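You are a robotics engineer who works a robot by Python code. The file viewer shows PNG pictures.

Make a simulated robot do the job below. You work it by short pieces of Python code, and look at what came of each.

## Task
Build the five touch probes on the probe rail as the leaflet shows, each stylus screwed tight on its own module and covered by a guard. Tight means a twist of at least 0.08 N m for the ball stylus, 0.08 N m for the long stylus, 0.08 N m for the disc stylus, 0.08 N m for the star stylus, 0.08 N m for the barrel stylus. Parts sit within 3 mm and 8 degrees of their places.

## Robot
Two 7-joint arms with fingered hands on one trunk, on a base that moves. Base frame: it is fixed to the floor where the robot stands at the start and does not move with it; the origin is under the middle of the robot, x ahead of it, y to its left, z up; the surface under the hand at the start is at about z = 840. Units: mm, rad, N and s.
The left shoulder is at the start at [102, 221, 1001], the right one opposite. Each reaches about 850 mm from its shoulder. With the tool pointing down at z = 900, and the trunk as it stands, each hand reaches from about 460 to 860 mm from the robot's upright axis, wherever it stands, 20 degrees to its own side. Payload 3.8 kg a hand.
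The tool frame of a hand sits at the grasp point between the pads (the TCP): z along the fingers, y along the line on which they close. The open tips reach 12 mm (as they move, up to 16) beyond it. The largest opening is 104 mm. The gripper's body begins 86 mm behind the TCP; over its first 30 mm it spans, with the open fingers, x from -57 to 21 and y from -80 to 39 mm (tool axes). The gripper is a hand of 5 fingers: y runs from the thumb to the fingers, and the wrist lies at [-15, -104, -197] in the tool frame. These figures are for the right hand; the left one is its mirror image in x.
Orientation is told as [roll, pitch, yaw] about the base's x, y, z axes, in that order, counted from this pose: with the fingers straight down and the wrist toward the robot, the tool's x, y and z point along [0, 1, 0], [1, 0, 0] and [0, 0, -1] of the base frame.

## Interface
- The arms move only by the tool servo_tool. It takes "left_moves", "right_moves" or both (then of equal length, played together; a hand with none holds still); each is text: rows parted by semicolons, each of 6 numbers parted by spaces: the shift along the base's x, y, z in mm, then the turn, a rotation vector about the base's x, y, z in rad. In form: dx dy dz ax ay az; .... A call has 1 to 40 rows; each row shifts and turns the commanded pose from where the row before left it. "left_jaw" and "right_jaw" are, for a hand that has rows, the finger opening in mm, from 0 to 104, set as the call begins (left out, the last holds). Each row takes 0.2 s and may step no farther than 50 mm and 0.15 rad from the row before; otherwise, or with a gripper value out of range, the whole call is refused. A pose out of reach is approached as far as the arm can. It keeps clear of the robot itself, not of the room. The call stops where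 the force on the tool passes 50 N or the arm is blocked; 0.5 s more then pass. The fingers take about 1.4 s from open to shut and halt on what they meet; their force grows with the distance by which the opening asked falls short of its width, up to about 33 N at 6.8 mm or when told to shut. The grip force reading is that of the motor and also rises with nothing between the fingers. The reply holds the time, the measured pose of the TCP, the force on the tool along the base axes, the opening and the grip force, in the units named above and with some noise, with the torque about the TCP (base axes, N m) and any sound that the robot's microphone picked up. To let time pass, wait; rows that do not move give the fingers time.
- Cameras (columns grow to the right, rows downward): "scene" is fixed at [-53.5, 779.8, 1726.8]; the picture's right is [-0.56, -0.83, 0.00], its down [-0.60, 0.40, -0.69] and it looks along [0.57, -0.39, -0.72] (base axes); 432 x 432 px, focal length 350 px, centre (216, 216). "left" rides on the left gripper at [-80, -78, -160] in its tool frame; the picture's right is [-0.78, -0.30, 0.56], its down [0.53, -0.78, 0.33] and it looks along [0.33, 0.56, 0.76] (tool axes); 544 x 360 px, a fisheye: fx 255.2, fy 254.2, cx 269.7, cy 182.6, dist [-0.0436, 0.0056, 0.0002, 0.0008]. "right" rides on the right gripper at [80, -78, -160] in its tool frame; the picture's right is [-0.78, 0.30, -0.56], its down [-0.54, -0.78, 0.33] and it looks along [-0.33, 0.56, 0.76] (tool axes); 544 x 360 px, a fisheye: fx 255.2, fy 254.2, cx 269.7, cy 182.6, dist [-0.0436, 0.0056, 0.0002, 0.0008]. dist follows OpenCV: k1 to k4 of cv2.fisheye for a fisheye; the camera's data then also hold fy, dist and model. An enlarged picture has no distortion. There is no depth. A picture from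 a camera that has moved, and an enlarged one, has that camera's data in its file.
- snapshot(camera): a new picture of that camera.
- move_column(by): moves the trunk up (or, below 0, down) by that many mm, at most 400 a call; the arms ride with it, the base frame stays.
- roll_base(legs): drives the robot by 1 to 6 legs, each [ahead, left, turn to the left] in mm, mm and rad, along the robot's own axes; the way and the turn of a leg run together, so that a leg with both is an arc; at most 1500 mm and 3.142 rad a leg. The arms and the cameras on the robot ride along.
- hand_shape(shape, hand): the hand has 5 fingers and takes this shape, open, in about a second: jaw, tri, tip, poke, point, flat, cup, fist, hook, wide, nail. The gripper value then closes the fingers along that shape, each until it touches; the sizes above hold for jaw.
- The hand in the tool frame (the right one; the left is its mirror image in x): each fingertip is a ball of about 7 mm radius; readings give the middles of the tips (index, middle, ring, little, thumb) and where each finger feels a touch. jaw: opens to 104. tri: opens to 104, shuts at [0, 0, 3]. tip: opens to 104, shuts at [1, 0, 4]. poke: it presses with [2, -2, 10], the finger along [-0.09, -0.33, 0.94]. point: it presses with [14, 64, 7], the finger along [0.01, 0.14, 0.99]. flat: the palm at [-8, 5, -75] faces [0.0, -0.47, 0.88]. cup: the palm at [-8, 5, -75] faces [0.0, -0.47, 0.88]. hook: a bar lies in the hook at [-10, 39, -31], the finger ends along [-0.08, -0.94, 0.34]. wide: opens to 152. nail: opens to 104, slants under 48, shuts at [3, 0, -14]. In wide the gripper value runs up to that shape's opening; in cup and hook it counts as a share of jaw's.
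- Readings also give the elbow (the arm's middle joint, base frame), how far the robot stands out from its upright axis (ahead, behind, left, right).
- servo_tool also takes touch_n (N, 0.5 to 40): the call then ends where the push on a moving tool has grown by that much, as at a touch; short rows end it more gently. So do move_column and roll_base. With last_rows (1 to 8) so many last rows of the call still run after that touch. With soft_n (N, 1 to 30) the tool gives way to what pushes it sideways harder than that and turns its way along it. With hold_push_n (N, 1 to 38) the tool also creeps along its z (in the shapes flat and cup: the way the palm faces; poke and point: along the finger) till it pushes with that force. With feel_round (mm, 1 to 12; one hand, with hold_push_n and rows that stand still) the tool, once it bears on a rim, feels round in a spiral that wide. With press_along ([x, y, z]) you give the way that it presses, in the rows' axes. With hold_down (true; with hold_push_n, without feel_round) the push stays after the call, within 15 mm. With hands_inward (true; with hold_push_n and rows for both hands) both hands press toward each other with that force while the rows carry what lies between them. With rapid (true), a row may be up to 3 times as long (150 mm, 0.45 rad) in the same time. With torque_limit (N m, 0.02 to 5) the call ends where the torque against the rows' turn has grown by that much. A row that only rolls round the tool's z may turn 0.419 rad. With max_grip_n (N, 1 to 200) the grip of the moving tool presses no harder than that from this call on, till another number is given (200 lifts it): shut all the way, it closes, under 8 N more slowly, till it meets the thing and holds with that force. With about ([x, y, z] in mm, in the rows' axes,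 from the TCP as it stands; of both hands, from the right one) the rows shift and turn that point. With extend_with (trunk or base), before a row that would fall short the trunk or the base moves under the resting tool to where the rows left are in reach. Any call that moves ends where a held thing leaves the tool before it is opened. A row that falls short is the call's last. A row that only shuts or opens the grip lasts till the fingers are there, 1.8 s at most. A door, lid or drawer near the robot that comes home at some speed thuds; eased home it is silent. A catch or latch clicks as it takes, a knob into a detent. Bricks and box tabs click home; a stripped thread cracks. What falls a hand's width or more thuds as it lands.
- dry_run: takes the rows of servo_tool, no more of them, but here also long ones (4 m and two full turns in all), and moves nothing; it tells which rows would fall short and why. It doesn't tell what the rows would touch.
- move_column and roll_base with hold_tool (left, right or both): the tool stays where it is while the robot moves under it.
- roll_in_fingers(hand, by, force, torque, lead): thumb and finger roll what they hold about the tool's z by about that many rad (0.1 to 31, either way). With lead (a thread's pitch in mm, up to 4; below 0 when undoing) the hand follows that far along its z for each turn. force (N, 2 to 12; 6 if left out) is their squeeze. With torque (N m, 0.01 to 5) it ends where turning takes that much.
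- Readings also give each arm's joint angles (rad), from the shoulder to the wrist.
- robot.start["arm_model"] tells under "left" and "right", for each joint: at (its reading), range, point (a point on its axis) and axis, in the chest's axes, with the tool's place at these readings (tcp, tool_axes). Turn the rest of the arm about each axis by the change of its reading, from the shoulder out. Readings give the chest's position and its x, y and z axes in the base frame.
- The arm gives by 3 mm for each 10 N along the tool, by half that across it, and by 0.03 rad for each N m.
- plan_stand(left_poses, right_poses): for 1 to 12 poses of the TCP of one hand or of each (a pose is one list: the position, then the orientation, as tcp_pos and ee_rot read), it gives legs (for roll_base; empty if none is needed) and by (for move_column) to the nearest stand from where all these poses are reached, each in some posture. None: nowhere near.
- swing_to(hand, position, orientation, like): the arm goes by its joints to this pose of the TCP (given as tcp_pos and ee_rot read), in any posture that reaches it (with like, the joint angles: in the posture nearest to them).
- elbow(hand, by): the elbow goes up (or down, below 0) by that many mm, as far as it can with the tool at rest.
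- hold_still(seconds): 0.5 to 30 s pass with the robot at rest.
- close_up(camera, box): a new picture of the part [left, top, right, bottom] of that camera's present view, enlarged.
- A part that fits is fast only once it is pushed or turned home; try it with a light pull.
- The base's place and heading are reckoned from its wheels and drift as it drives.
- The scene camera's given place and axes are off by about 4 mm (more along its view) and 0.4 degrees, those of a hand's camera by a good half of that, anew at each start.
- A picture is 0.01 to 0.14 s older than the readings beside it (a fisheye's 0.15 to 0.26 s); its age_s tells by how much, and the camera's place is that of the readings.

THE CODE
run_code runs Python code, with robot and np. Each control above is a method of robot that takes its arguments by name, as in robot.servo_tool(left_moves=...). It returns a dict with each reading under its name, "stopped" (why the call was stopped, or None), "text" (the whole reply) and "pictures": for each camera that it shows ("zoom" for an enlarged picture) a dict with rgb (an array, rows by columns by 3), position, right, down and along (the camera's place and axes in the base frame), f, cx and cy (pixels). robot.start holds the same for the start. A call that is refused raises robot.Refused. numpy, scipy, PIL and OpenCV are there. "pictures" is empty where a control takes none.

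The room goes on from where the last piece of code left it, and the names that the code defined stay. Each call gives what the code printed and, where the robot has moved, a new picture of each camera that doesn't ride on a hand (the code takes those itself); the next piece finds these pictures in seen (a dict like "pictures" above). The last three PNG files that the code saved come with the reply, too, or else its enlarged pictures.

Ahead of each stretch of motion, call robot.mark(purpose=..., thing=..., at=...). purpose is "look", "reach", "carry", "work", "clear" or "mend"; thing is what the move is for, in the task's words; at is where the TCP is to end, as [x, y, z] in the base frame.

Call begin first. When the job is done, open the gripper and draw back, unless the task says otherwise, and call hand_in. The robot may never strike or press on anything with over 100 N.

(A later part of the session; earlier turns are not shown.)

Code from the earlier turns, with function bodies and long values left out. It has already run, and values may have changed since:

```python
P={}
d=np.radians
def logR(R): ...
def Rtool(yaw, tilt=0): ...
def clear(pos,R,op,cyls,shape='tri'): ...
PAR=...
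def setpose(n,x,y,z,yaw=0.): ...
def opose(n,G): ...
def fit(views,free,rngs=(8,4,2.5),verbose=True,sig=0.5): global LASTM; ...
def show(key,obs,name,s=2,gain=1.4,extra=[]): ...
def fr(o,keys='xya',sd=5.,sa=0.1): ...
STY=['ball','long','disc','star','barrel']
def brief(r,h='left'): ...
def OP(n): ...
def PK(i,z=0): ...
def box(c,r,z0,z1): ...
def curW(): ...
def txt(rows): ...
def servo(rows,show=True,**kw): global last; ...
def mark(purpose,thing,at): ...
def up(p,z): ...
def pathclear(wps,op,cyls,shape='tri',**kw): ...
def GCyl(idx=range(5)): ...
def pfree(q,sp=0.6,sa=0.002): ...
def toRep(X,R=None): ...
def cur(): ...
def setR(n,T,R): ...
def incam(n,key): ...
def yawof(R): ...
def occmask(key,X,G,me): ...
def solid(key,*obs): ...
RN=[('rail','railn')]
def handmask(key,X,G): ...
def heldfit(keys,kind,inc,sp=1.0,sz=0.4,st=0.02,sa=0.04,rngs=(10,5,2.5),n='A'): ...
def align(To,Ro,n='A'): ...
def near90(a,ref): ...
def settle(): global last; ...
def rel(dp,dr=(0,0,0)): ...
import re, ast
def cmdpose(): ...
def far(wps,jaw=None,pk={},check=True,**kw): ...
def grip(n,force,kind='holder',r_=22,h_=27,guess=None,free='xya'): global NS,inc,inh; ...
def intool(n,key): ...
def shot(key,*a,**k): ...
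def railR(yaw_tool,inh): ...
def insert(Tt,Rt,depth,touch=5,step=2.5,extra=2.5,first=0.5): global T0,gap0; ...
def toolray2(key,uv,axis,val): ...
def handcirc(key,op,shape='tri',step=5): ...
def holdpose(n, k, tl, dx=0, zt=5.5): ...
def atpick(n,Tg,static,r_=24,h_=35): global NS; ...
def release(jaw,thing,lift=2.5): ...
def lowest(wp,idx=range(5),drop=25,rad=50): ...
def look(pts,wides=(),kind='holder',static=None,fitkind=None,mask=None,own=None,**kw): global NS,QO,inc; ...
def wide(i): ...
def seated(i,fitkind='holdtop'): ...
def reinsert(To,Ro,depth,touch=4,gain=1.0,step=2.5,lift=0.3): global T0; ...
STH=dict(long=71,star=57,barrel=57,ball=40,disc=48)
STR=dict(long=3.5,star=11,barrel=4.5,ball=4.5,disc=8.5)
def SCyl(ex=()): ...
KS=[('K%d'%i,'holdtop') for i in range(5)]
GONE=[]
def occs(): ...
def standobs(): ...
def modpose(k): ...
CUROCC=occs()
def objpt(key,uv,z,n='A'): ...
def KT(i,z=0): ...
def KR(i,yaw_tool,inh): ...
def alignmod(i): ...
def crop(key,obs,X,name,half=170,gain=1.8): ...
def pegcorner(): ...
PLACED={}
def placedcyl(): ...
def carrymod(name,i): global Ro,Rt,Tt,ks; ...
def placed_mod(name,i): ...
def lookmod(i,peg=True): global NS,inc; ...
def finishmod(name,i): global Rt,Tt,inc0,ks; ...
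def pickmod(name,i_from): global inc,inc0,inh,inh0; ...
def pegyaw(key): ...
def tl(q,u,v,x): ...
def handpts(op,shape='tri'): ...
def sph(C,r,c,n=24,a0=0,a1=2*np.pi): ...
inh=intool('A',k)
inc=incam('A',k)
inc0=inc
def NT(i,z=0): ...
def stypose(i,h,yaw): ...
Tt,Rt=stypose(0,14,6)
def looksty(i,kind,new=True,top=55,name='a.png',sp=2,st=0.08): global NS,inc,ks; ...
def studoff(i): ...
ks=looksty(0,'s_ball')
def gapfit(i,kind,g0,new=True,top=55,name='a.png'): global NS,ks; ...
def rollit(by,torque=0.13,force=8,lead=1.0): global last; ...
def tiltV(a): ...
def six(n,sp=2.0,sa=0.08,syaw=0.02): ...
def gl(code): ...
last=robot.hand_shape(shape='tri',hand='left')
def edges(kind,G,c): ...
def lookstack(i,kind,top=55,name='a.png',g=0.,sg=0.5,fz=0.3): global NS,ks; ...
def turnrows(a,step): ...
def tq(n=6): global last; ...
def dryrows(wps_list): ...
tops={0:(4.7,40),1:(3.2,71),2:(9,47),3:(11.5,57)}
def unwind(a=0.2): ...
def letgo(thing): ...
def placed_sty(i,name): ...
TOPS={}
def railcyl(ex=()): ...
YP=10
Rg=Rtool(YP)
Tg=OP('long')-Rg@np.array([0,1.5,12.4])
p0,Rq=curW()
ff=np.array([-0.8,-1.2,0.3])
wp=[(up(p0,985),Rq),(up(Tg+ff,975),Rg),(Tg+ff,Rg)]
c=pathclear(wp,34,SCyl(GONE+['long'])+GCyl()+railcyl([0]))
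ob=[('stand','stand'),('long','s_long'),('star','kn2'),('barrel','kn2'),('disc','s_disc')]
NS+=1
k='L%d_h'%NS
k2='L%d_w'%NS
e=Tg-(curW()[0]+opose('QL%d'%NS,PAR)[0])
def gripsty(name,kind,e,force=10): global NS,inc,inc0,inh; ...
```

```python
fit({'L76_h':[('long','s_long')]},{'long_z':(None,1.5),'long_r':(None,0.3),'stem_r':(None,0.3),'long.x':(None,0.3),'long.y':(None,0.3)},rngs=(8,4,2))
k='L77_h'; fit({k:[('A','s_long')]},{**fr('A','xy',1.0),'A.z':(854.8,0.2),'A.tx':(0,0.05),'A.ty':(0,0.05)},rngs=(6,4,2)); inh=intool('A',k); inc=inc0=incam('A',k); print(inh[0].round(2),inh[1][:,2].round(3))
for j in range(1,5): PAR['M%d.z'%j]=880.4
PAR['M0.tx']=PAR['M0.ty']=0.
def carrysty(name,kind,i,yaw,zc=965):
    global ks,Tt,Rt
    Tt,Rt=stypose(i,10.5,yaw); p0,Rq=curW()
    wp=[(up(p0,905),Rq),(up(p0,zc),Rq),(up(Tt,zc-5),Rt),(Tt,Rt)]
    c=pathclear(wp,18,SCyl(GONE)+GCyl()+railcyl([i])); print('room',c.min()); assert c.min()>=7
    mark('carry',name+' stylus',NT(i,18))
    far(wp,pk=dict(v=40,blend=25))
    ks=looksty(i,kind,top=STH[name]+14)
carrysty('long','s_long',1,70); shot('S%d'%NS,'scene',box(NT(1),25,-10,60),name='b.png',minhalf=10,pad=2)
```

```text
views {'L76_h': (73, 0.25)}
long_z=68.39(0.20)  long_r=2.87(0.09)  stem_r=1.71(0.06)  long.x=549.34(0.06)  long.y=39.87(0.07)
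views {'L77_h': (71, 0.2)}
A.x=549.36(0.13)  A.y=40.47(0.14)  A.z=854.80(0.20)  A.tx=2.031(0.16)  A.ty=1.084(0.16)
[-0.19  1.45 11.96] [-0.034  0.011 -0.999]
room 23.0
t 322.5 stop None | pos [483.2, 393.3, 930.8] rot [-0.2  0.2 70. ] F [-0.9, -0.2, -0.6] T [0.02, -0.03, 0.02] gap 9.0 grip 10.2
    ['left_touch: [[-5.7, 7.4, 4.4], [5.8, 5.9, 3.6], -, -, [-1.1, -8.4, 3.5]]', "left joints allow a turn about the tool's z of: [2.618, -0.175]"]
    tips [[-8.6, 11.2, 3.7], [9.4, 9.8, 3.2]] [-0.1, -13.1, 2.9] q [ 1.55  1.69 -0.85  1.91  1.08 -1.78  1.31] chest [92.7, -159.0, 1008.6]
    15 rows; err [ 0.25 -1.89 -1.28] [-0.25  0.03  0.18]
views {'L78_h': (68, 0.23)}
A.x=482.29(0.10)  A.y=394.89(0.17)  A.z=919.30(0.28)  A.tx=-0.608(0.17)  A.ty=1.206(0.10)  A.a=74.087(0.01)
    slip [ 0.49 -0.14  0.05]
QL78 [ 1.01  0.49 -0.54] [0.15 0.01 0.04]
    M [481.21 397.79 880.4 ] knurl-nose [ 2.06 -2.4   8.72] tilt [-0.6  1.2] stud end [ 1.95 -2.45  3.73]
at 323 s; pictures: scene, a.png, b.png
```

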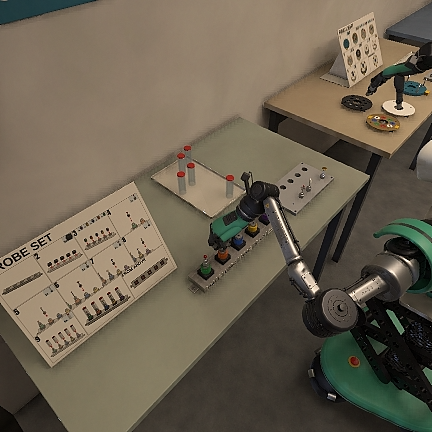

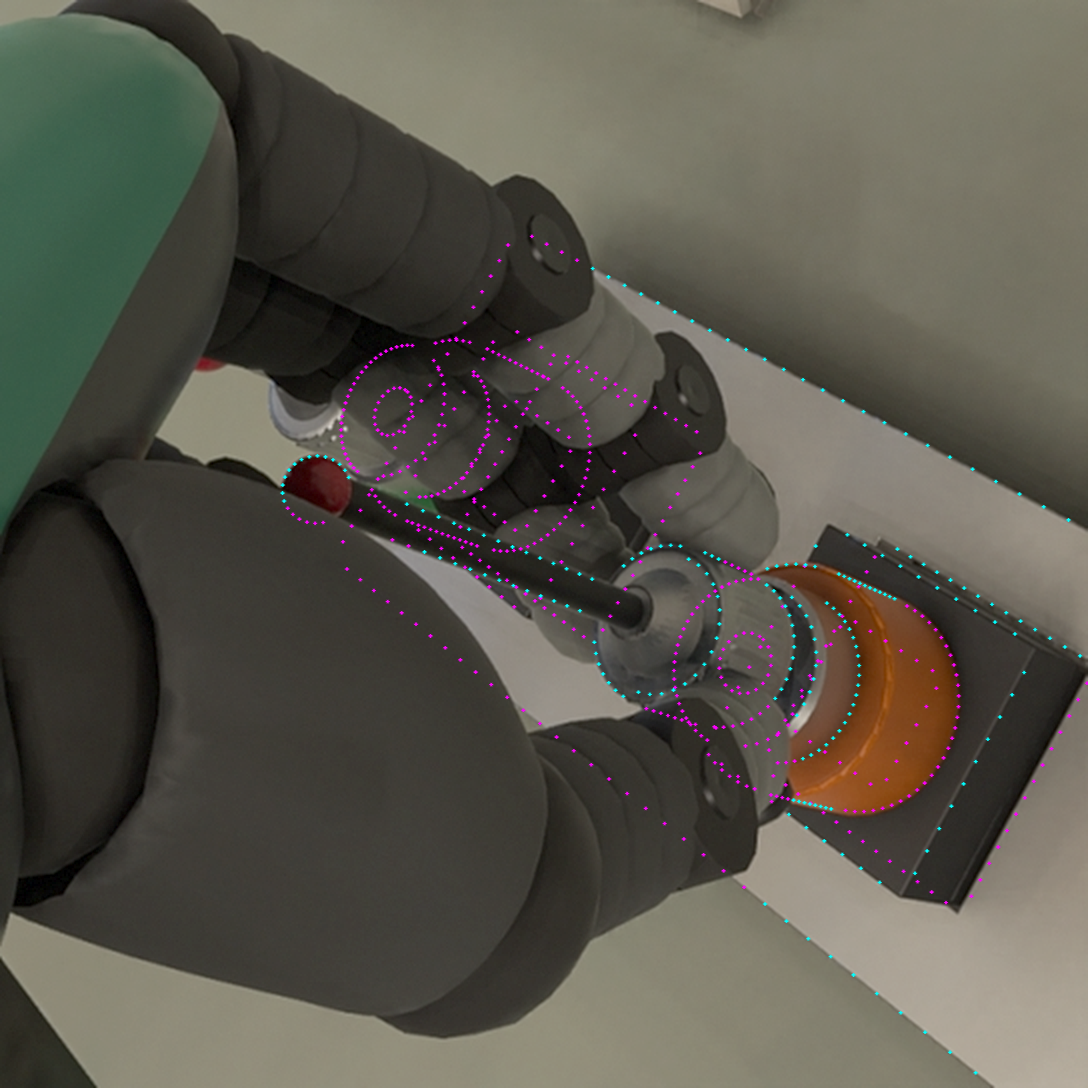

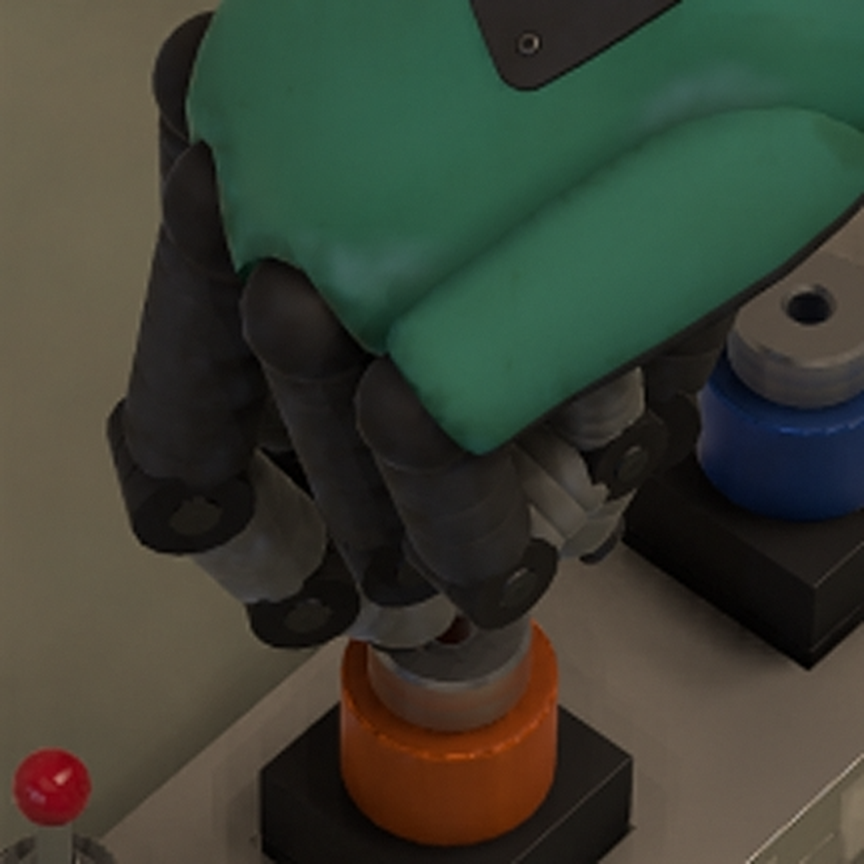

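```python
def setsty(name,kind,i):
    global ks
    mark('work',name+' stylus',NT(i,12))
    for it in range(3):
        o,h=studoff(i)
        if np.hypot(*o[:2])<1.2: break
        servo([rel([-o[0],-o[1],min(0,-(h-7.3))])],show=False); settle()
        ks=looksty(i,kind,top=STH[name]+14)
    o,h=studoff(i); assert np.hypot(*o[:2])<1.2
    pre=max(h-5.5,0.5); n=int(np.ceil((h-pre-1.0)/0.7))
    servo([rel([-o[0],-o[1],-pre/2]),rel([0,0,-pre/2])]+[rel([0,0,-0.7])]*n,touch_n=2.5,show=False); st=last['stopped']; settle(); print(st); brief(last)
    ks=looksty(i,kind,top=STH[name]+14)
setsty('long','s_long',1)
```

```text
views {'L79_h': (61, 0.2)}
A.x=481.46(0.10)  A.y=398.03(0.18)  A.z=917.46(0.28)  A.tx=-0.906(0.18)  A.ty=1.221(0.10)  A.a=74.282(0.01)
    slip [ 0.42 -0.21  0.02]
QL79 [ 0.79 -0.47  0.33] [-0.02 -0.01  0.04]
    M [481.4  397.56 880.4 ] knurl-nose [0.84 0.   7.76] tilt [-0.9  1.3] stud end [ 0.73 -0.08  2.76]
stopped in row 9 (left hand): the force on the tool changed by as much as was asked; the commanded pose now lies on the row's line, as far along as the tool got
t 327.7 stop None | pos [480.7, 396.9, 925.6] rot [-0.2  0.2 70. ] F [0.2, -0.5, 1.3] T [-0.03, -0.02, 0.03] gap 8.7 grip 10.2
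    ['left_mean force: [-0.25, 0.01, 1.14]', 'left_touch: [[-6.6, 6.9, 4.0], [5.9, 6.8, 3.0], -, -, [-0.8, -8.3, 2.5]]']
    tips [[-8.6, 11.2, 3.7], [9.4, 9.8, 3.2]] [0.0, -13.8, 2.6] q [ 1.54  1.71 -0.86  1.92  1.09 -1.75  1.31] chest [92.6, -159.2, 1008.5]
views {'L80_h': (69, 0.33)}
A.x=480.59(0.10)  A.y=398.90(0.17)  A.z=912.24(0.28)  A.tx=-0.706(0.18)  A.ty=0.674(0.12)  A.a=74.095(0.01)
    slip [ 0.46 -0.28  0.06]
QL80 [0.94 0.04 0.57] [0.12 0.03 0.03]
    M [481.5  398.81 880.4 ] knurl-nose [0.01 0.14 2.78] tilt [-0.7  0.7] stud end [-0.05  0.08 -2.22]
at 328 s; pictures: scene, a.png
```

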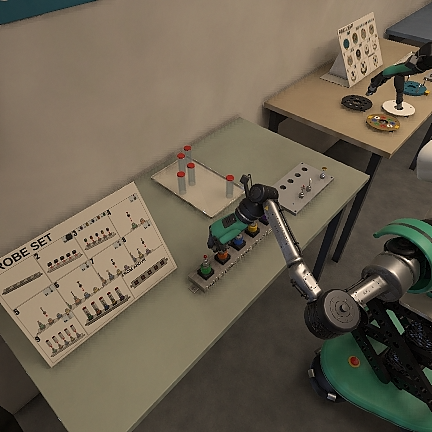

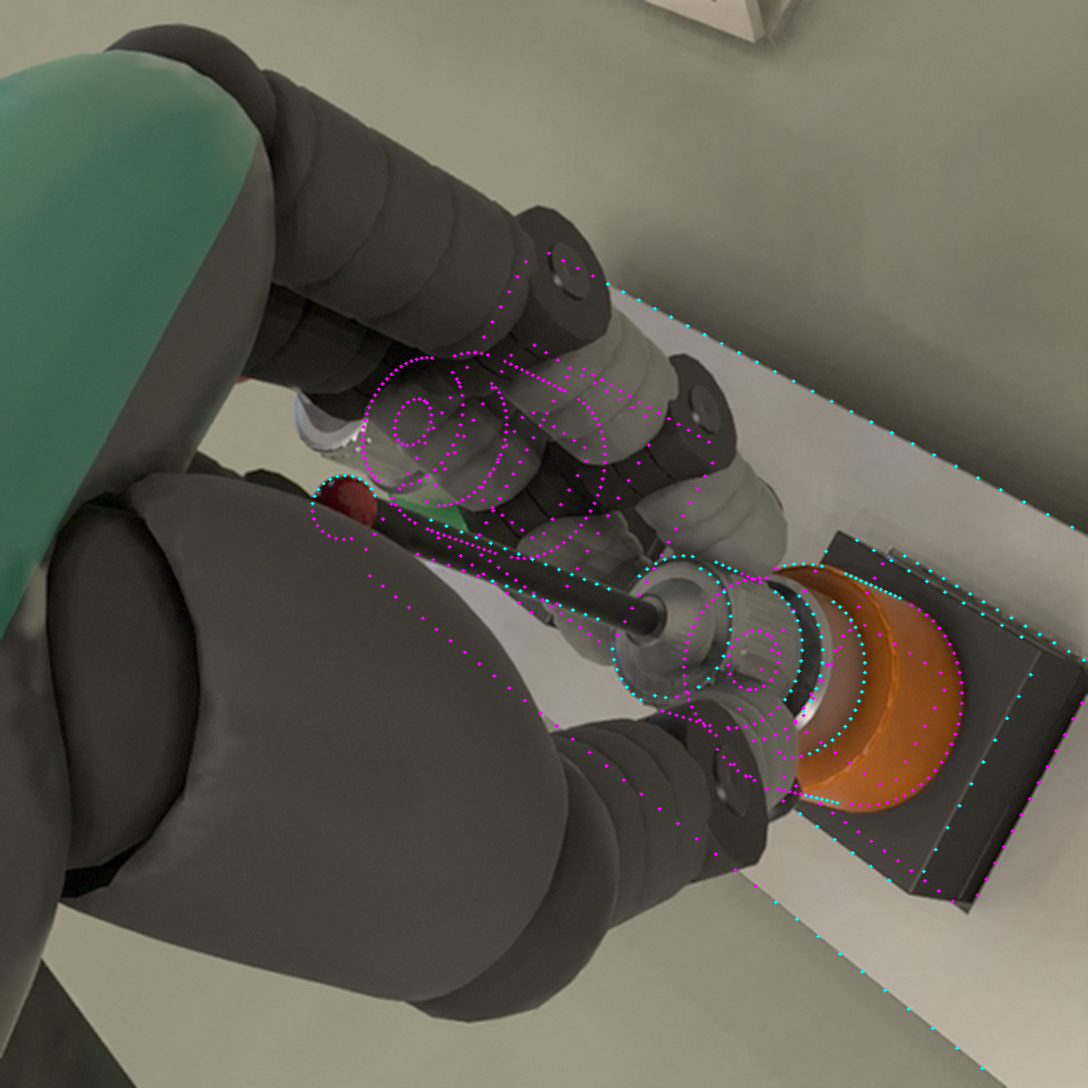

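```python
def yawnow(): 
    R=curW()[1]; return np.degrees(np.arctan2(R[1,1],R[0,1]))
def ramp(a,step):
    n=int(np.ceil(abs(a)/step))+1; w=np.ones(n); w[0]=w[-1]=0.5; return w/w.sum()*a
def stroke(yaw_end,step=0.12,lim=0.1,push=2.5,**kw):
    y0=yawnow(); a=d(y0-yaw_end); rows=[np.r_[0,0,0,0,0,-x] for x in ramp(a,step)]
    ab=list(cur()[1]@np.array([-0.2,0.8,0]))
    servo(rows,torque_limit=lim,hold_push_n=push,press_along=[0,0,-1],about=ab,**kw); st=last['stopped']; print('    turned %.0f deg'%(y0-yawnow()),'elbow',last['left_elbow']); return st
print(yawnow())
st=stroke(-90); settle(); brief(last)
e=lookstack(1,'s_long',top=85,g=2.0,sg=1.0); shot('S%d'%NS,'scene',box(NT(1),25,-10,60),name='b.png',minhalf=10,pad=2)
```

```text
70.18649986496715
t 333.2 stop None | pos [481.9, 396.8, 923.9] rot [  0.3  -0.4 -90.3] F [1.3, -0.7, 10.0] T [-0.02, -0.02, -0.03] gap 11.1 grip 10.4
    ['left_touch: [[-5.4, 6.4, 3.5], [6.2, 6.1, 4.5], -, -, [-0.3, -8.0, 1.4]]', "left joints allow a turn about the tool's z of: [0.0, -3.142]"]
    tips [[-8.6, 11.2, 3.7], [8.8, 11.0, 3.8]] [-0.4, -12.5, 2.2] q [ 2.48  1.31 -1.92  0.88  2.21 -2.04 -1.8 ] chest [92.9, -160.3, 1008.1]
    turned 160 deg elbow [222.9, 335.4, 1039.9]
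t 333.7 stop None | pos [481.6, 397.0, 923.7] rot [  0.3  -0.4 -90.3] F [2.2, 0.0, 10.0] T [-0.03, -0.04, 0.05] gap 11.1 grip 10.3
    ['left_mean force: [1.39, -1.28, 9.32]', 'left_touch: [[-5.7, 8.7, 4.0], [5.8, 6.9, 4.2], -, -, [0.3, -7.3, 1.9]]']
    tips [[-8.6, 11.2, 3.7], [8.8, 11.0, 3.8]] [0.8, -13.1, 2.4] q [ 2.54  1.3  -2.03  0.88  2.24 -2.02 -1.81] chest [90.7, -160.1, 1010.5]
QL81 [3.19 0.39 0.27] [ 0.09 -0.01  0.02]
views {'L81_h': (83, 0.23)}
M1.x=481.91(0.13)  M1.y=397.46(0.15)  M1.z=880.39(0.28)  M1.tx=0.049(0.22)  M1.ty=0.402(0.21)  gap=2.42(0.21)
    holder [0.1  0.34] yaw -0.8 module [-0.05  0.03] gap 2.42 knurl in tool [-0.49  1.92 10.46]
at 334 s; pictures: scene, a.png, b.png
```

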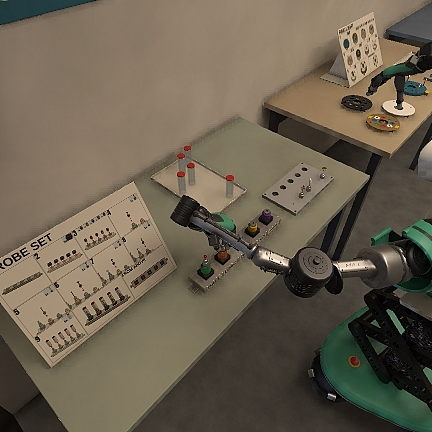

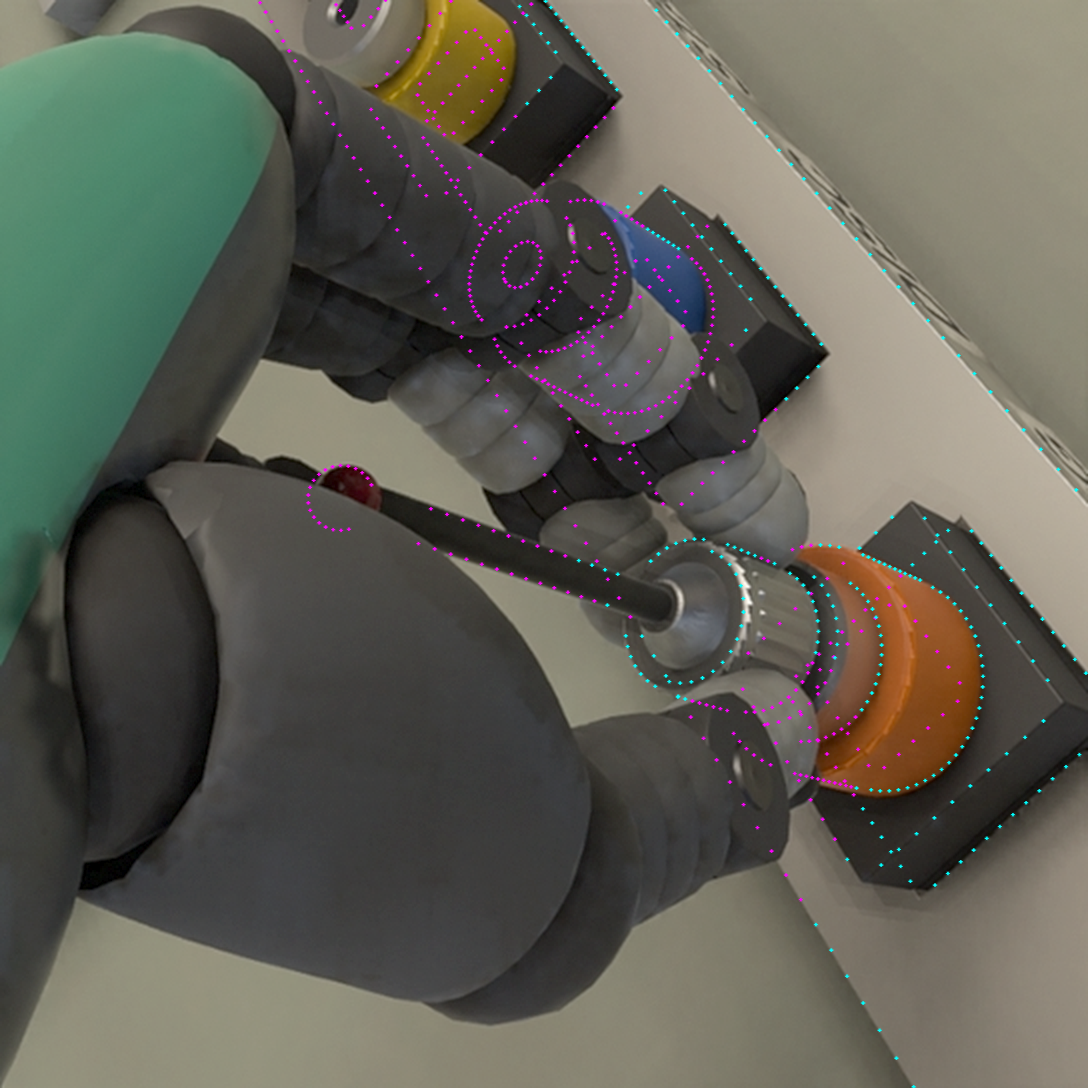

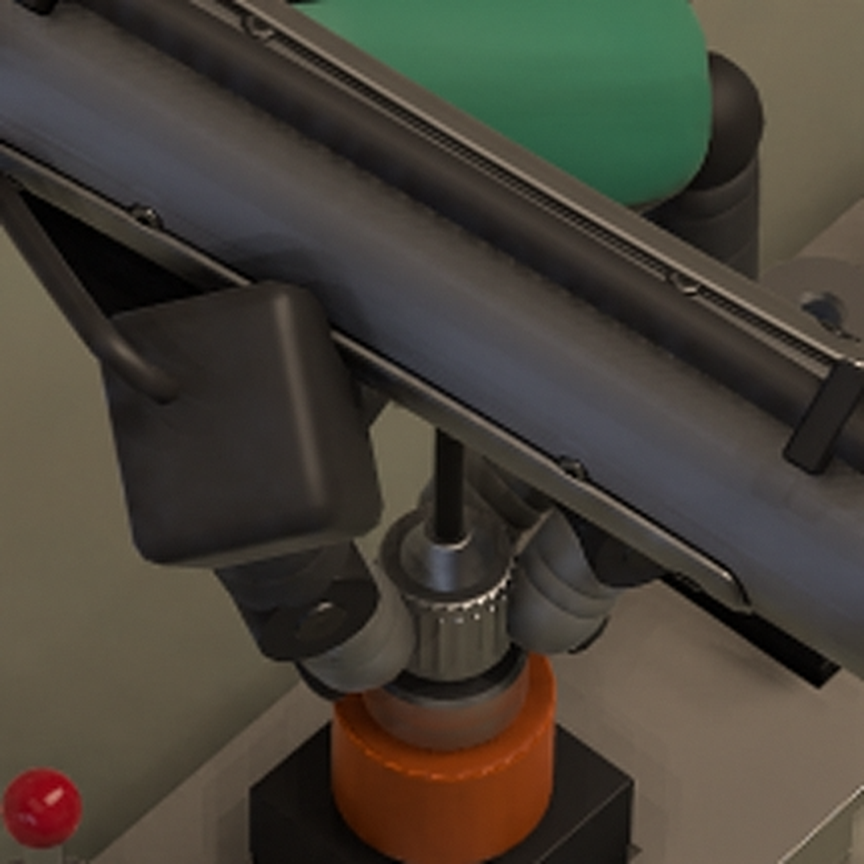

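```python
def back(yaw_start,dz,step=0.2,jaw=30):
    y0=yawnow(); a=d(yaw_start-y0); ab=list(cur()[1]@np.array([-0.2,0.8,0]))
    rows=[np.r_[0,0,dz*0.7,0,0,0],np.r_[0,0,dz*0.3,0,0,0]]+[np.r_[0,0,0,0,0,x] for x in ramp(a,step)]
    servo(rows,left_jaw=jaw,about=ab,show=False)
def dzfor(e,want=12.0):
    F=last.get('left_mean force',last['left_ft_force'])[2]
    return want-e[2]+0.3*max(F,0)
dz=dzfor(e); print(dz)
back(70,dz); settle(); brief(last)
e=lookstack(1,'s_long',top=85,g=2.2,sg=1.0)
```

```text
4.333872975222121
t 338.1 stop None | pos [480.6, 396.9, 921.7] rot [ 0.1  0.  70.2] F [-0.6, -0.8, -0.4] T [0.0, 0.01, -0.01] gap 30.9 grip 0.1
    ['left_mean force: [-0.29, -0.52, -0.21]']
    tips [[-9.3, 22.4, 3.4], [8.9, 22.0, 3.3]] [0.3, -21.9, 3.1] q [ 2.4   1.68 -1.67  1.92  0.99 -1.83  1.27] chest [91.5, -159.6, 1010.9]
QL82 [ 0.56  0.1  -0.75] [0.15 0.04 0.01]
views {'L82_h': (156, 0.35)}
M1.x=482.25(0.07)  M1.y=398.28(0.12)  M1.z=880.36(0.26)  M1.tx=0.187(0.16)  M1.ty=0.135(0.09)  gap=2.51(0.18)
    holder [1.21 0.45] yaw -0.7 module [0.3  0.85] gap 2.51 knurl in tool [-2.31  1.05  9.49]
at 338 s; pictures: scene, a.png
```

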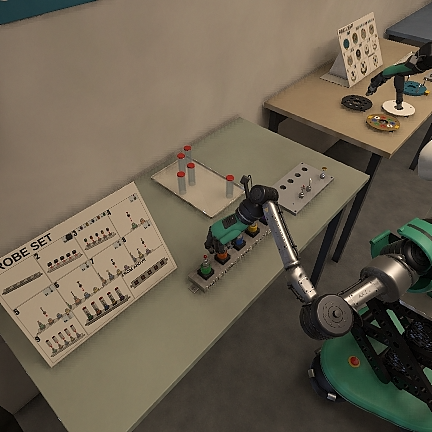

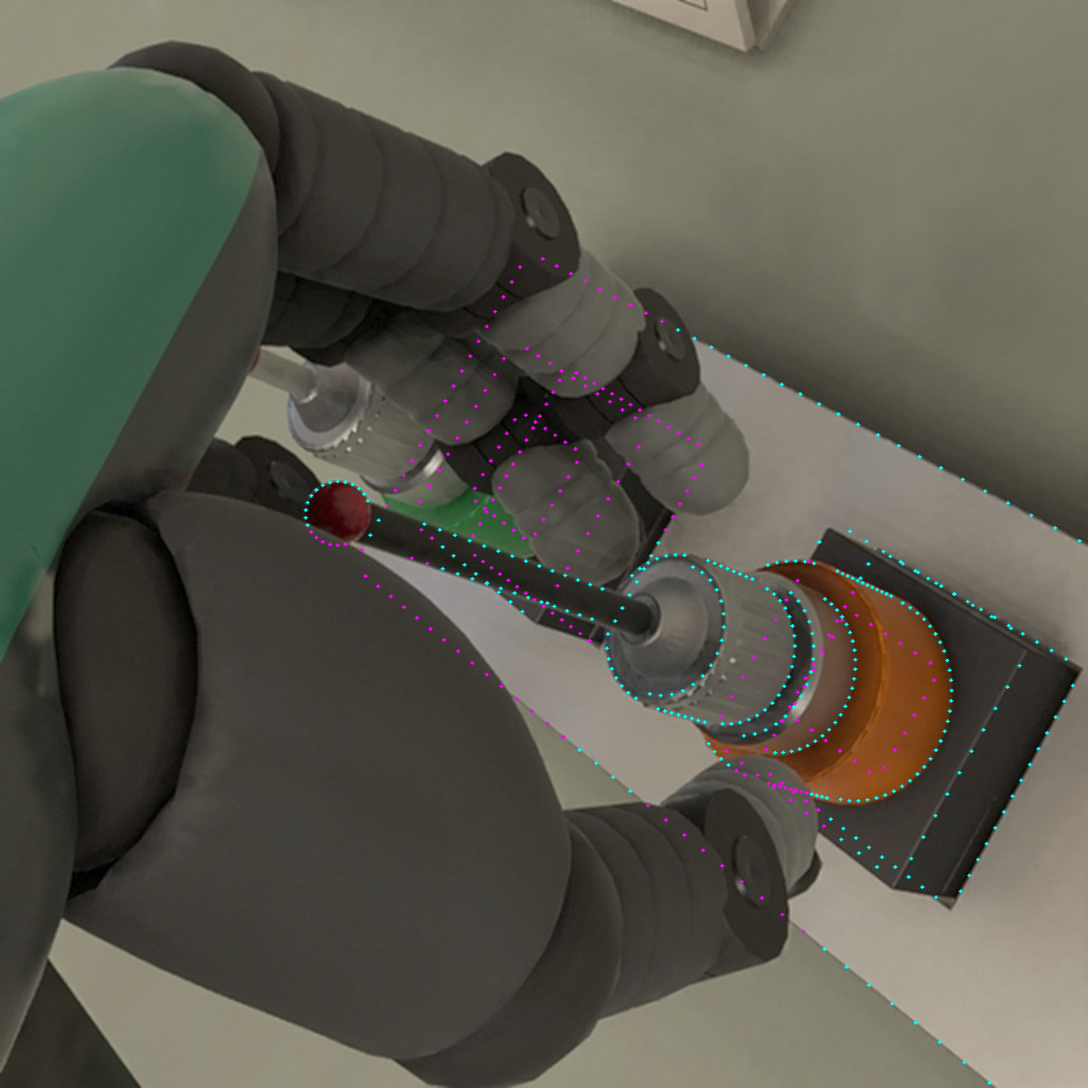

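```python
KW=np.array([-0.2,1.5,12.0])
def regrip(e,force=10):
    global C0s
    dd=curW()[1]@(e-KW)
    if np.abs(dd).max()>0.9: servo([rel(dd)],show=False,left_jaw=24)
    servo(np.zeros((1,6)),left_jaw=0,max_grip_n=force,show=False); C0s=cmdpose()[0]
def back(yaw_start,sink=0.4,step=0.2,jaw=30):
    y0=yawnow(); a=d(yaw_start-y0); dd=C0s-[0,0,sink]-cmdpose()[0]; w=ramp(a,step); up_=dd[2]; print('    back by',dd.round(1))
    rows=[np.r_[0,0,up_*0.4,0,0,0],np.r_[0,0,up_*0.2,0,0,0]]+[np.r_[dd[0]*x/a,dd[1]*x/a,up_*0.4*x/a,0,0,x] for x in w]
    servo(rows,left_jaw=jaw,show=False); settle()
regrip(e)
st=stroke(-75,lim=0.07)
if st is None:
    back(75); e=lookstack(1,'s_long',top=85,g=2.0,sg=1.0)
```

```text
t 344.9 stop None | pos [483.1, 398.5, 924.2] rot [ -0.1   0.  -75.3] F [-0.6, -1.2, 1.5] T [-0.08, 0.0, 0.0] gap 7.5 grip 9.9
    ['left_touch: [[-4.8, 7.4, 3.6], [5.8, 6.9, 5.5], -, -, [-0.4, -8.1, 3.6]]', "left joints allow a turn about the tool's z of: [0.175, -2.793]"]
    tips [[-9.1, 10.4, 3.6], [8.5, 11.3, 5.6]] [0.1, -13.2, 2.9] q [ 2.28  1.42 -1.6   1.01  2.12 -1.92 -1.51] chest [91.6, -160.0, 1010.8]
    turned 145 deg elbow [196.1, 349.2, 1026.4]
    back by [-0.5 -1.7  0.1]
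QL83 [0.06 2.3  0.01] [0.09 0.06 0.04]
views {'L83_h': (135, 0.27)}
M1.x=482.19(0.09)  M1.y=398.03(0.12)  M1.z=880.45(0.26)  M1.tx=-0.024(0.15)  M1.ty=-0.066(0.12)  gap=2.21(0.16)
    holder [1.89 0.71] yaw -0.3 module [0.23 0.6 ] gap 2.21 knurl in tool [ 4.000e-01 -1.000e-02  1.118e+01]
at 350 s; pictures: scene, a.png
```

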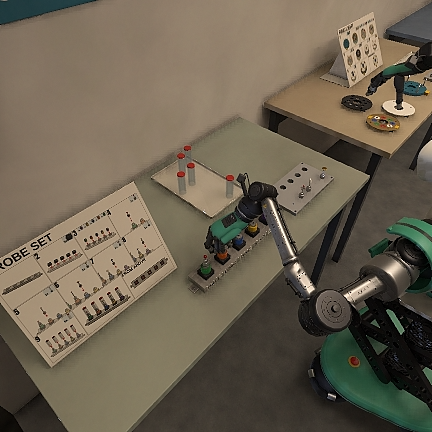

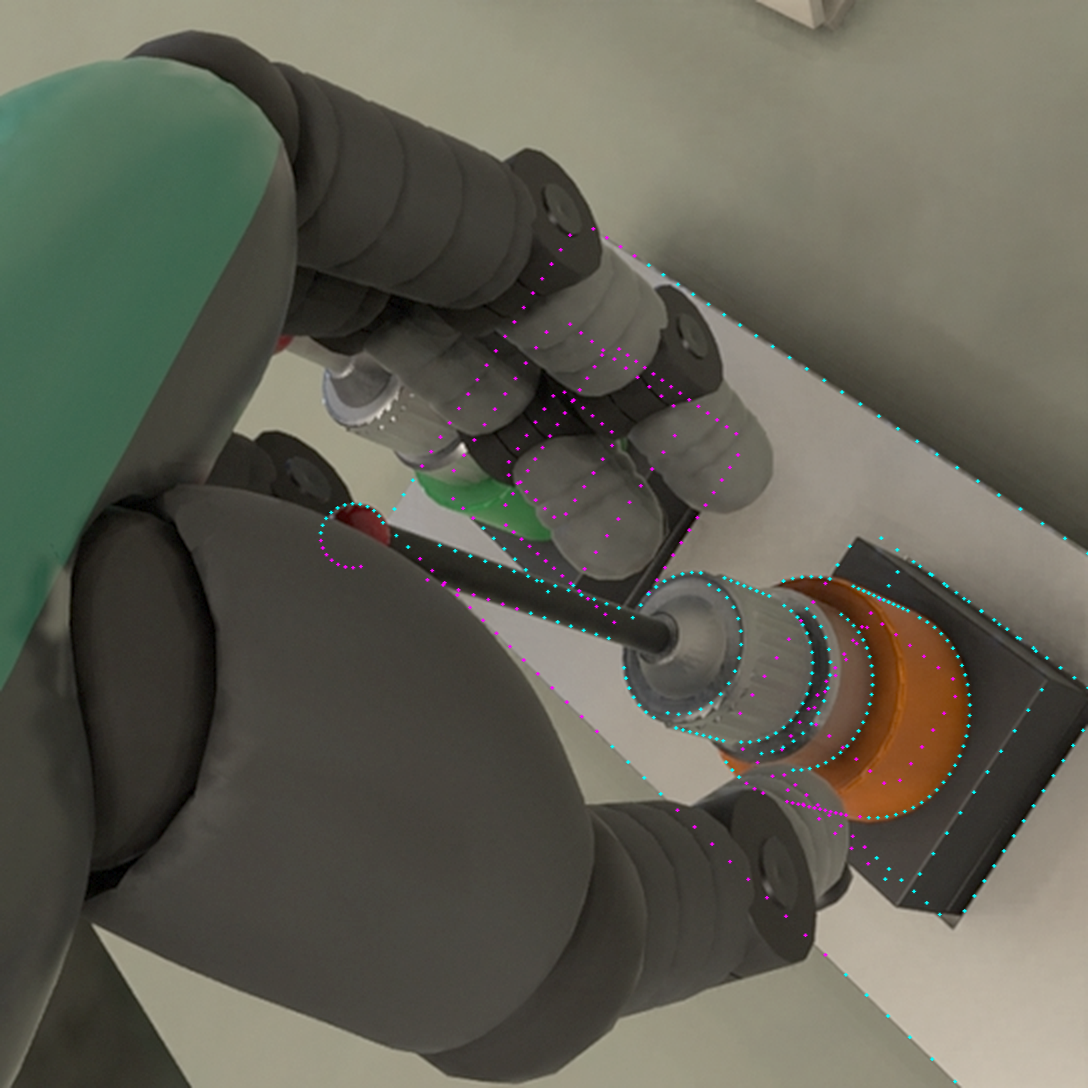

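```python
def lookstack(i,kind,top=55,name='a.png',g=0.,sg=0.5,fz=0.3):
    global NS,ks
    NS+=1; ks=['L%d_h'%NS,'L%d_w0'%NS,'L%d_w1'%NS]
    shot(ks[0],'left',box(NT(i),18,-30,top),pad=2); w_=wide(i); shot(ks[1],'left',w_[0]); shot(ks[2],'left',w_[1])
    M='M%d'%i; K='K%d'%i; PAR['gap']=g; setpose('A',*NT(i,g),PAR['A.a']); setpose(K,*PK(i)[:2],853.541,PAR['rail.a'])
    for k_ in ks: solid(k_,('A','knurl'))
    st_=RN+KS+[('M%d'%j,'mod2') for j in (i+1,) if j<5]
    fit({k_:[o for o in st_ if o[0]!=K] for k_ in ks},pfree('QL%d'%NS,1.5,0.001),rngs=(20,14,8,4,2),verbose=False)
    for k_ in ks: P[k_]['solid']={a:b for a,b in P[k_]['solid'].items() if a not in('A',K)} if isinstance(P[k_]['solid'],dict) else [s_ for s_ in P[k_]['solid'] if s_[0] not in('A',K)]
    fit({k_:[(K,'holdtop')] for k_ in ks[1:2]},{K+'.x':(None,0.4),K+'.y':(None,0.4),K+'.a':(None,0.02)},rngs=(4,3,2),verbose=False)
    PAR[M+'.tx']=PAR[M+'.ty']=0.
    fit({ks[0]:[(M,'m'+kind)]},{M+'.x':(None,1.),M+'.y':(None,1.),M+'.z':(880.4,fz),M+'.tx':(0,0.02),M+'.ty':(0,0.02),'gap':(g,sg)},rngs=(16,10,6,4,2),verbose=False)
    Tm_,Rm_=opose(M,PAR); kn=Tm_+Rm_[:,2]*(PAR['nose_h']+PAR['gap'])
    e=kn-(curW()[0]+opose('QL%d'%NS,PAR)[0]); e=e@curW()[1]
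    print('    Q',opose('QL%d'%NS,PAR)[0].round(1),'holder',(OP(K)-PK(i))[:2].round(1),'yaw',round(np.degrees(PAR[K+'.a']-PAR['rail.a']),1),'module',(OP(M)-PK(i))[:2].round(1),'z %.1f'%Tm_[2],'tilt',np.degrees([PAR[M+'.tx'],PAR[M+'.ty']]).round(1),'gap %.2f'%PAR['gap'],'knurl in tool',e.round(1))
    show(ks[0],st_+[(M,'m'+kind)],name); return e
def regrip(e,force=10,tol=1.8):
    global C0s
    dd=curW()[1]@(e-KW)
    if np.hypot(*dd[:2])>tol or abs(dd[2])>1.6: servo([rel(dd)],show=False,left_jaw=24); dd=dd*0
    servo(np.zeros((1,6)),left_jaw=0,max_grip_n=force,show=False); C0s=cmdpose()[0]+0.7*rel(dd)[:3]
def strokes(i,kind,name,ya,yb,n,e,g):
    for it in range(n):
        assert np.hypot(*(e-KW)[:2])<4.5 and abs(e[2]-KW[2])<4.5 and np.hypot(PAR['M%d.tx'%i],PAR['M%d.ty'%i])<0.03
        regrip(e); st=stroke(yb,lim=0.07)
        if st is not None: return st,None
        back(ya,sink=0.8*(ya-yb)/360); g-=0.8*(ya-yb)/360
        e=lookstack(i,kind,top=STH[name]+14,g=max(g,0.37),sg=0.7)
    return None,e
st,e=strokes(1,'s_long','long',75,-78,3,e,2.2)
```

```text
t 356.8 stop None | pos [482.6, 398.3, 922.7] rot [  0.   -0.1 -78. ] F [-0.8, -0.9, 1.9] T [-0.04, 0.03, 0.01] gap 8.6 grip 10.1
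    ['left_touch: [[-4.9, 7.2, 4.1], [7.0, 7.6, 2.7], -, -, [1.7, -7.6, 3.7]]', "left joints allow a turn about the tool's z of: [0.0, -2.793]"]
    tips [[-8.4, 8.8, 4.8], [8.6, 11.7, 3.1]] [-0.7, -12.9, 3.3] q [ 2.05  1.4  -1.32  0.99  2.06 -1.98 -1.54] chest [91.9, -158.8, 1008.4]
    turned 153 deg elbow [205.7, 343.6, 1014.3]
    back by [-1.1 -2.7  2.6]
    Q [ 0.1 -0.1  0.3] holder [0.2 0.3] yaw -0.2 module [0.3 0.6] z 880.6 tilt [ 0.1 -0.2] gap 1.92 knurl in tool [ 0.6  1.2 11.7]
t 367.7 stop None | pos [482.7, 398.6, 923.4] rot [ -0.2  -0.1 -78.3] F [-1.9, 0.0, 2.8] T [-0.03, -0.01, -0.01] gap 9.1 grip 9.9
    ['left_touch: [[-6.0, 5.8, 3.7], [5.5, 8.7, 3.9], -, -, [0.0, -6.6, 2.6]]', "left joints allow a turn about the tool's z of: [0.0, -2.793]"]
    tips [[-9.3, 8.9, 4.2], [8.7, 12.9, 3.0]] [0.0, -12.1, 3.5] q [ 1.9   1.39 -1.09  0.99  2.01 -2.02 -1.52] chest [92.9, -157.5, 1006.8]
    turned 153 deg elbow [209.9, 343.5, 1006.2]
    back by [-2.2 -2.4  2.7]
    Q [0.6 0.3 0.8] holder [0.5 0.3] yaw -0.0 module [0.5 0.4] z 880.5 tilt [0.3 0.1] gap 1.62 knurl in tool [-1.9  2.7 13.4]
t 379.7 stop None | pos [482.8, 396.2, 922.0] rot [ -0.1  -0.1 -78.3] F [-1.0, 0.4, 2.9] T [0.02, 0.02, 0.0] gap 11.1 grip 10.0
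    ['left_touch: [[-5.8, 5.7, 4.4], [5.7, 8.2, 3.2], -, -, [-0.8, -7.6, 2.4]]', "left joints allow a turn about the tool's z of: [0.0, -2.793]"]
    tips [[-8.8, 9.6, 3.6], [7.9, 11.9, 3.3]] [-1.8, -13.8, 2.3] q [ 1.83  1.38 -1.    1.    1.98 -2.03 -1.51] chest [93.6, -158.9, 1005.3]
    turned 153 deg elbow [213.3, 345.4, 1000.6]
    back by [-1.6 -0.4  2.1]
    Q [1.  0.4 0.7] holder [ 0.1 -0.3] yaw -0.6 module [ 0.2 -0.3] z 880.6 tilt [ 0.2 -0.1] gap 1.25 knurl in tool [-0.2  0.1 13. ]
at 385 s; pictures: scene, a.png
```

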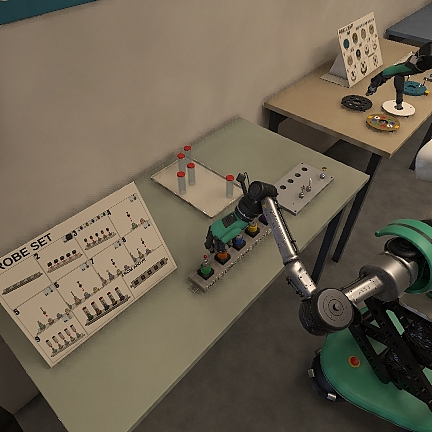

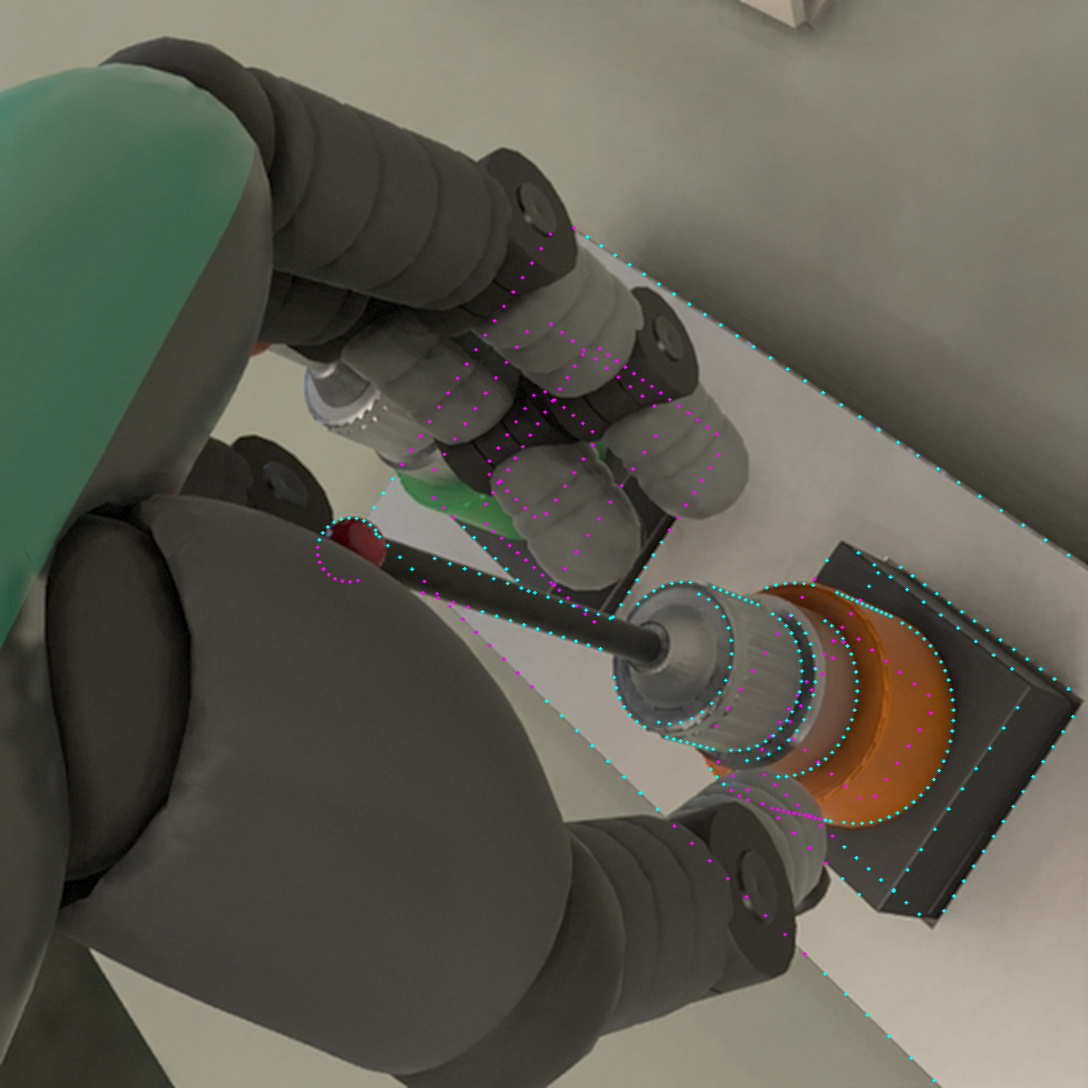

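```python
st,e=strokes(1,'s_long','long',75,-78,4,e,1.25)
if st is not None:
    tq(3); e=lookstack(1,'s_long',top=85,g=0.4,sg=0.7)
```

```text
t 391.7 stop None | pos [481.4, 397.2, 922.4] rot [  0.   -0.1 -78.2] F [-0.9, -1.2, 2.8] T [-0.04, -0.03, 0.03] gap 10.7 grip 10.6
    ['left_touch: [[-5.3, 6.9, 3.4], [6.3, 5.5, 3.9], -, -, [0.4, -9.4, 2.0]]', "left joints allow a turn about the tool's z of: [0.0, -2.793]"]
    tips [[-8.7, 8.7, 3.2], [8.7, 9.5, 4.0]] [0.0, -14.1, 2.6] q [ 1.86  1.39 -1.03  0.99  1.99 -2.03 -1.51] chest [93.7, -159.0, 1005.3]
    turned 153 deg elbow [213.9, 346.6, 1003.4]
    back by [-0.9 -1.8  0.4]
    Q [ 0.4 -1.   0.8] holder [0.3 0.2] yaw -0.4 module [0.4 0.6] z 880.6 tilt [0.3 0. ] gap 1.00 knurl in tool [-1.6  0.8 12.4]
t 403.8 stop None | pos [480.9, 399.5, 922.4] rot [  0.   -0.1 -78.2] F [0.1, -1.7, 1.4] T [0.01, -0.02, 0.02] gap 9.0 grip 9.8
    ['left_touch: [[-7.2, 5.8, 2.9], [5.2, 4.5, 6.6], -, -, [-1.6, -9.3, 1.5]]', "left joints allow a turn about the tool's z of: [0.0, -2.793]"]
    tips [[-9.2, 10.0, 4.3], [8.3, 8.2, 3.8]] [-0.5, -15.8, 3.3] q [ 1.86  1.39 -1.04  1.    2.   -2.02 -1.52] chest [94.9, -159.5, 1006.7]
    turned 153 deg elbow [208.0, 344.3, 1004.5]
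    back by [ 0.9 -2.1  0.3]
    Q [ 0.   0.  -0.9] holder [-0.5  0.2] yaw -0.1 module [-0.7  0.4] z 880.6 tilt [ 0.1 -0. ] gap 0.60 knurl in tool [ 0.5  0.5 12. ]
t 413.1 stop stopped in row 8 (left hand): the torque grew by the amount asked; the commanded pose is now the measured one | pos [481.7, 396.2, 922.9] rot [-0.1  0.2 30.8] F [-0.7, -1.3, 1.7] T [0.06, 0.04, 0.07] gap 10.0 grip 10.2
    ['left_touch: [[-4.9, 6.8, 3.8], [5.7, 7.1, 5.6], -, -, [-0.9, -8.1, 3.1]]', "left joints allow a turn about the tool's z of: [1.92, -0.873]", 'stopped in row 8 (left hand): the torque grew by the amount asked; the commanded pose is now the measured one']
    tips [[-9.2, 10.8, 4.1], [9.1, 10.8, 3.8]] [-2.7, -14.1, 2.6] q [ 1.68  1.89 -1.02  1.91  1.4  -1.32  0.6 ] chest [94.5, -157.8, 1005.1]
    turned 44 deg elbow [71.3, 350.0, 1019.8]
    Tz [0.11, 0.11, 0.14] mean 0.120
    Q [1.4 0.5 0.9] holder [-0.3  0.4] yaw -1.2 module [0.  0.5] z 880.4 tilt [-1.1 -0.2] gap 0.19 knurl in tool [ 0.3  1.8 12.3]
at 415 s; pictures: scene, a.png
```

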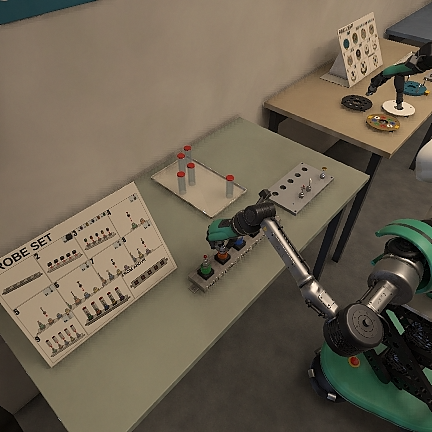

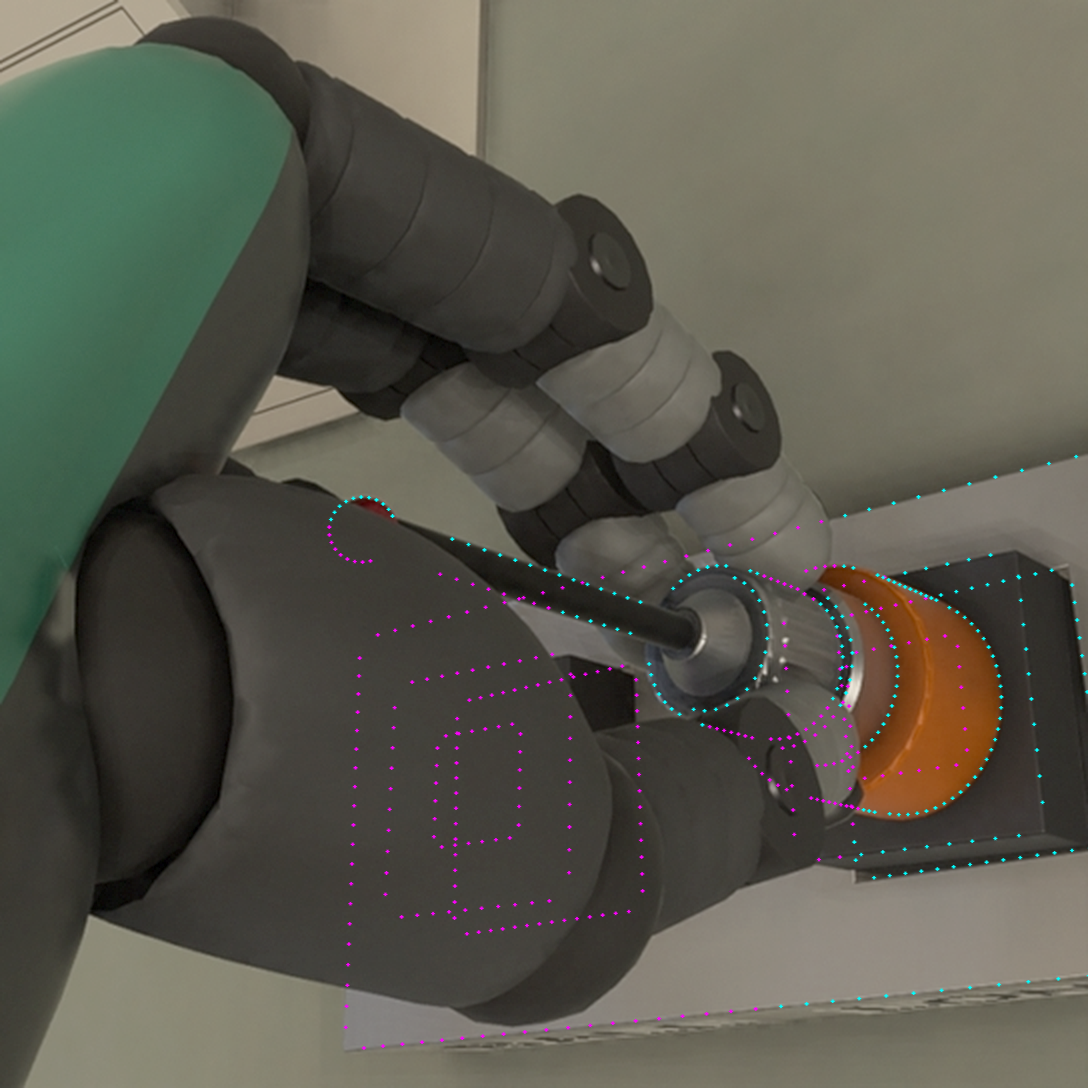

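```python
def nip(goal=0.125):
    m=tq(4)
    for it in range(3):
        if m>=goal-0.008: break
        a=np.clip((goal+0.01-m)/0.45,0.04,0.25)
        servo(turnrows(a,0.035),max_grip_n=12,torque_limit=0.12,show=False); print('    nip %.2f'%a,last['stopped']); m=tq(5)
    return m
m=nip(); brief(last)
```

```text
Tz [0.09, 0.13, 0.08, 0.06] mean 0.090
    nip 0.10 None
    Tz [0.09, 0.09, 0.13, 0.11, 0.12] mean 0.108
    nip 0.06 None
    Tz [0.08, 0.14, 0.11, 0.08, 0.09] mean 0.100
    nip 0.08 None
    Tz [0.09, 0.12, 0.14, 0.13, 0.13] mean 0.122
t 427.5 stop None | pos [482.3, 396.1, 921.1] rot [-0.1  0.2 17.2] F [-0.6, 0.3, 2.4] T [0.03, 0.01, 0.13] gap 10.1 grip 11.8
    ['left_mean force: [-0.73, 0.51, 1.31]', 'left_touch: [[-4.0, 6.9, 2.5], [5.4, 7.1, 6.1], -, -, [-0.3, -8.0, 2.8]]']
    tips [[-8.4, 10.7, 3.8], [9.5, 10.5, 4.3]] [0.1, -13.0, 3.1] q [ 1.7   1.9  -1.04  1.84  1.55 -1.24  0.29] chest [94.4, -157.5, 1005.1]
at 427 s; pictures: scene
```

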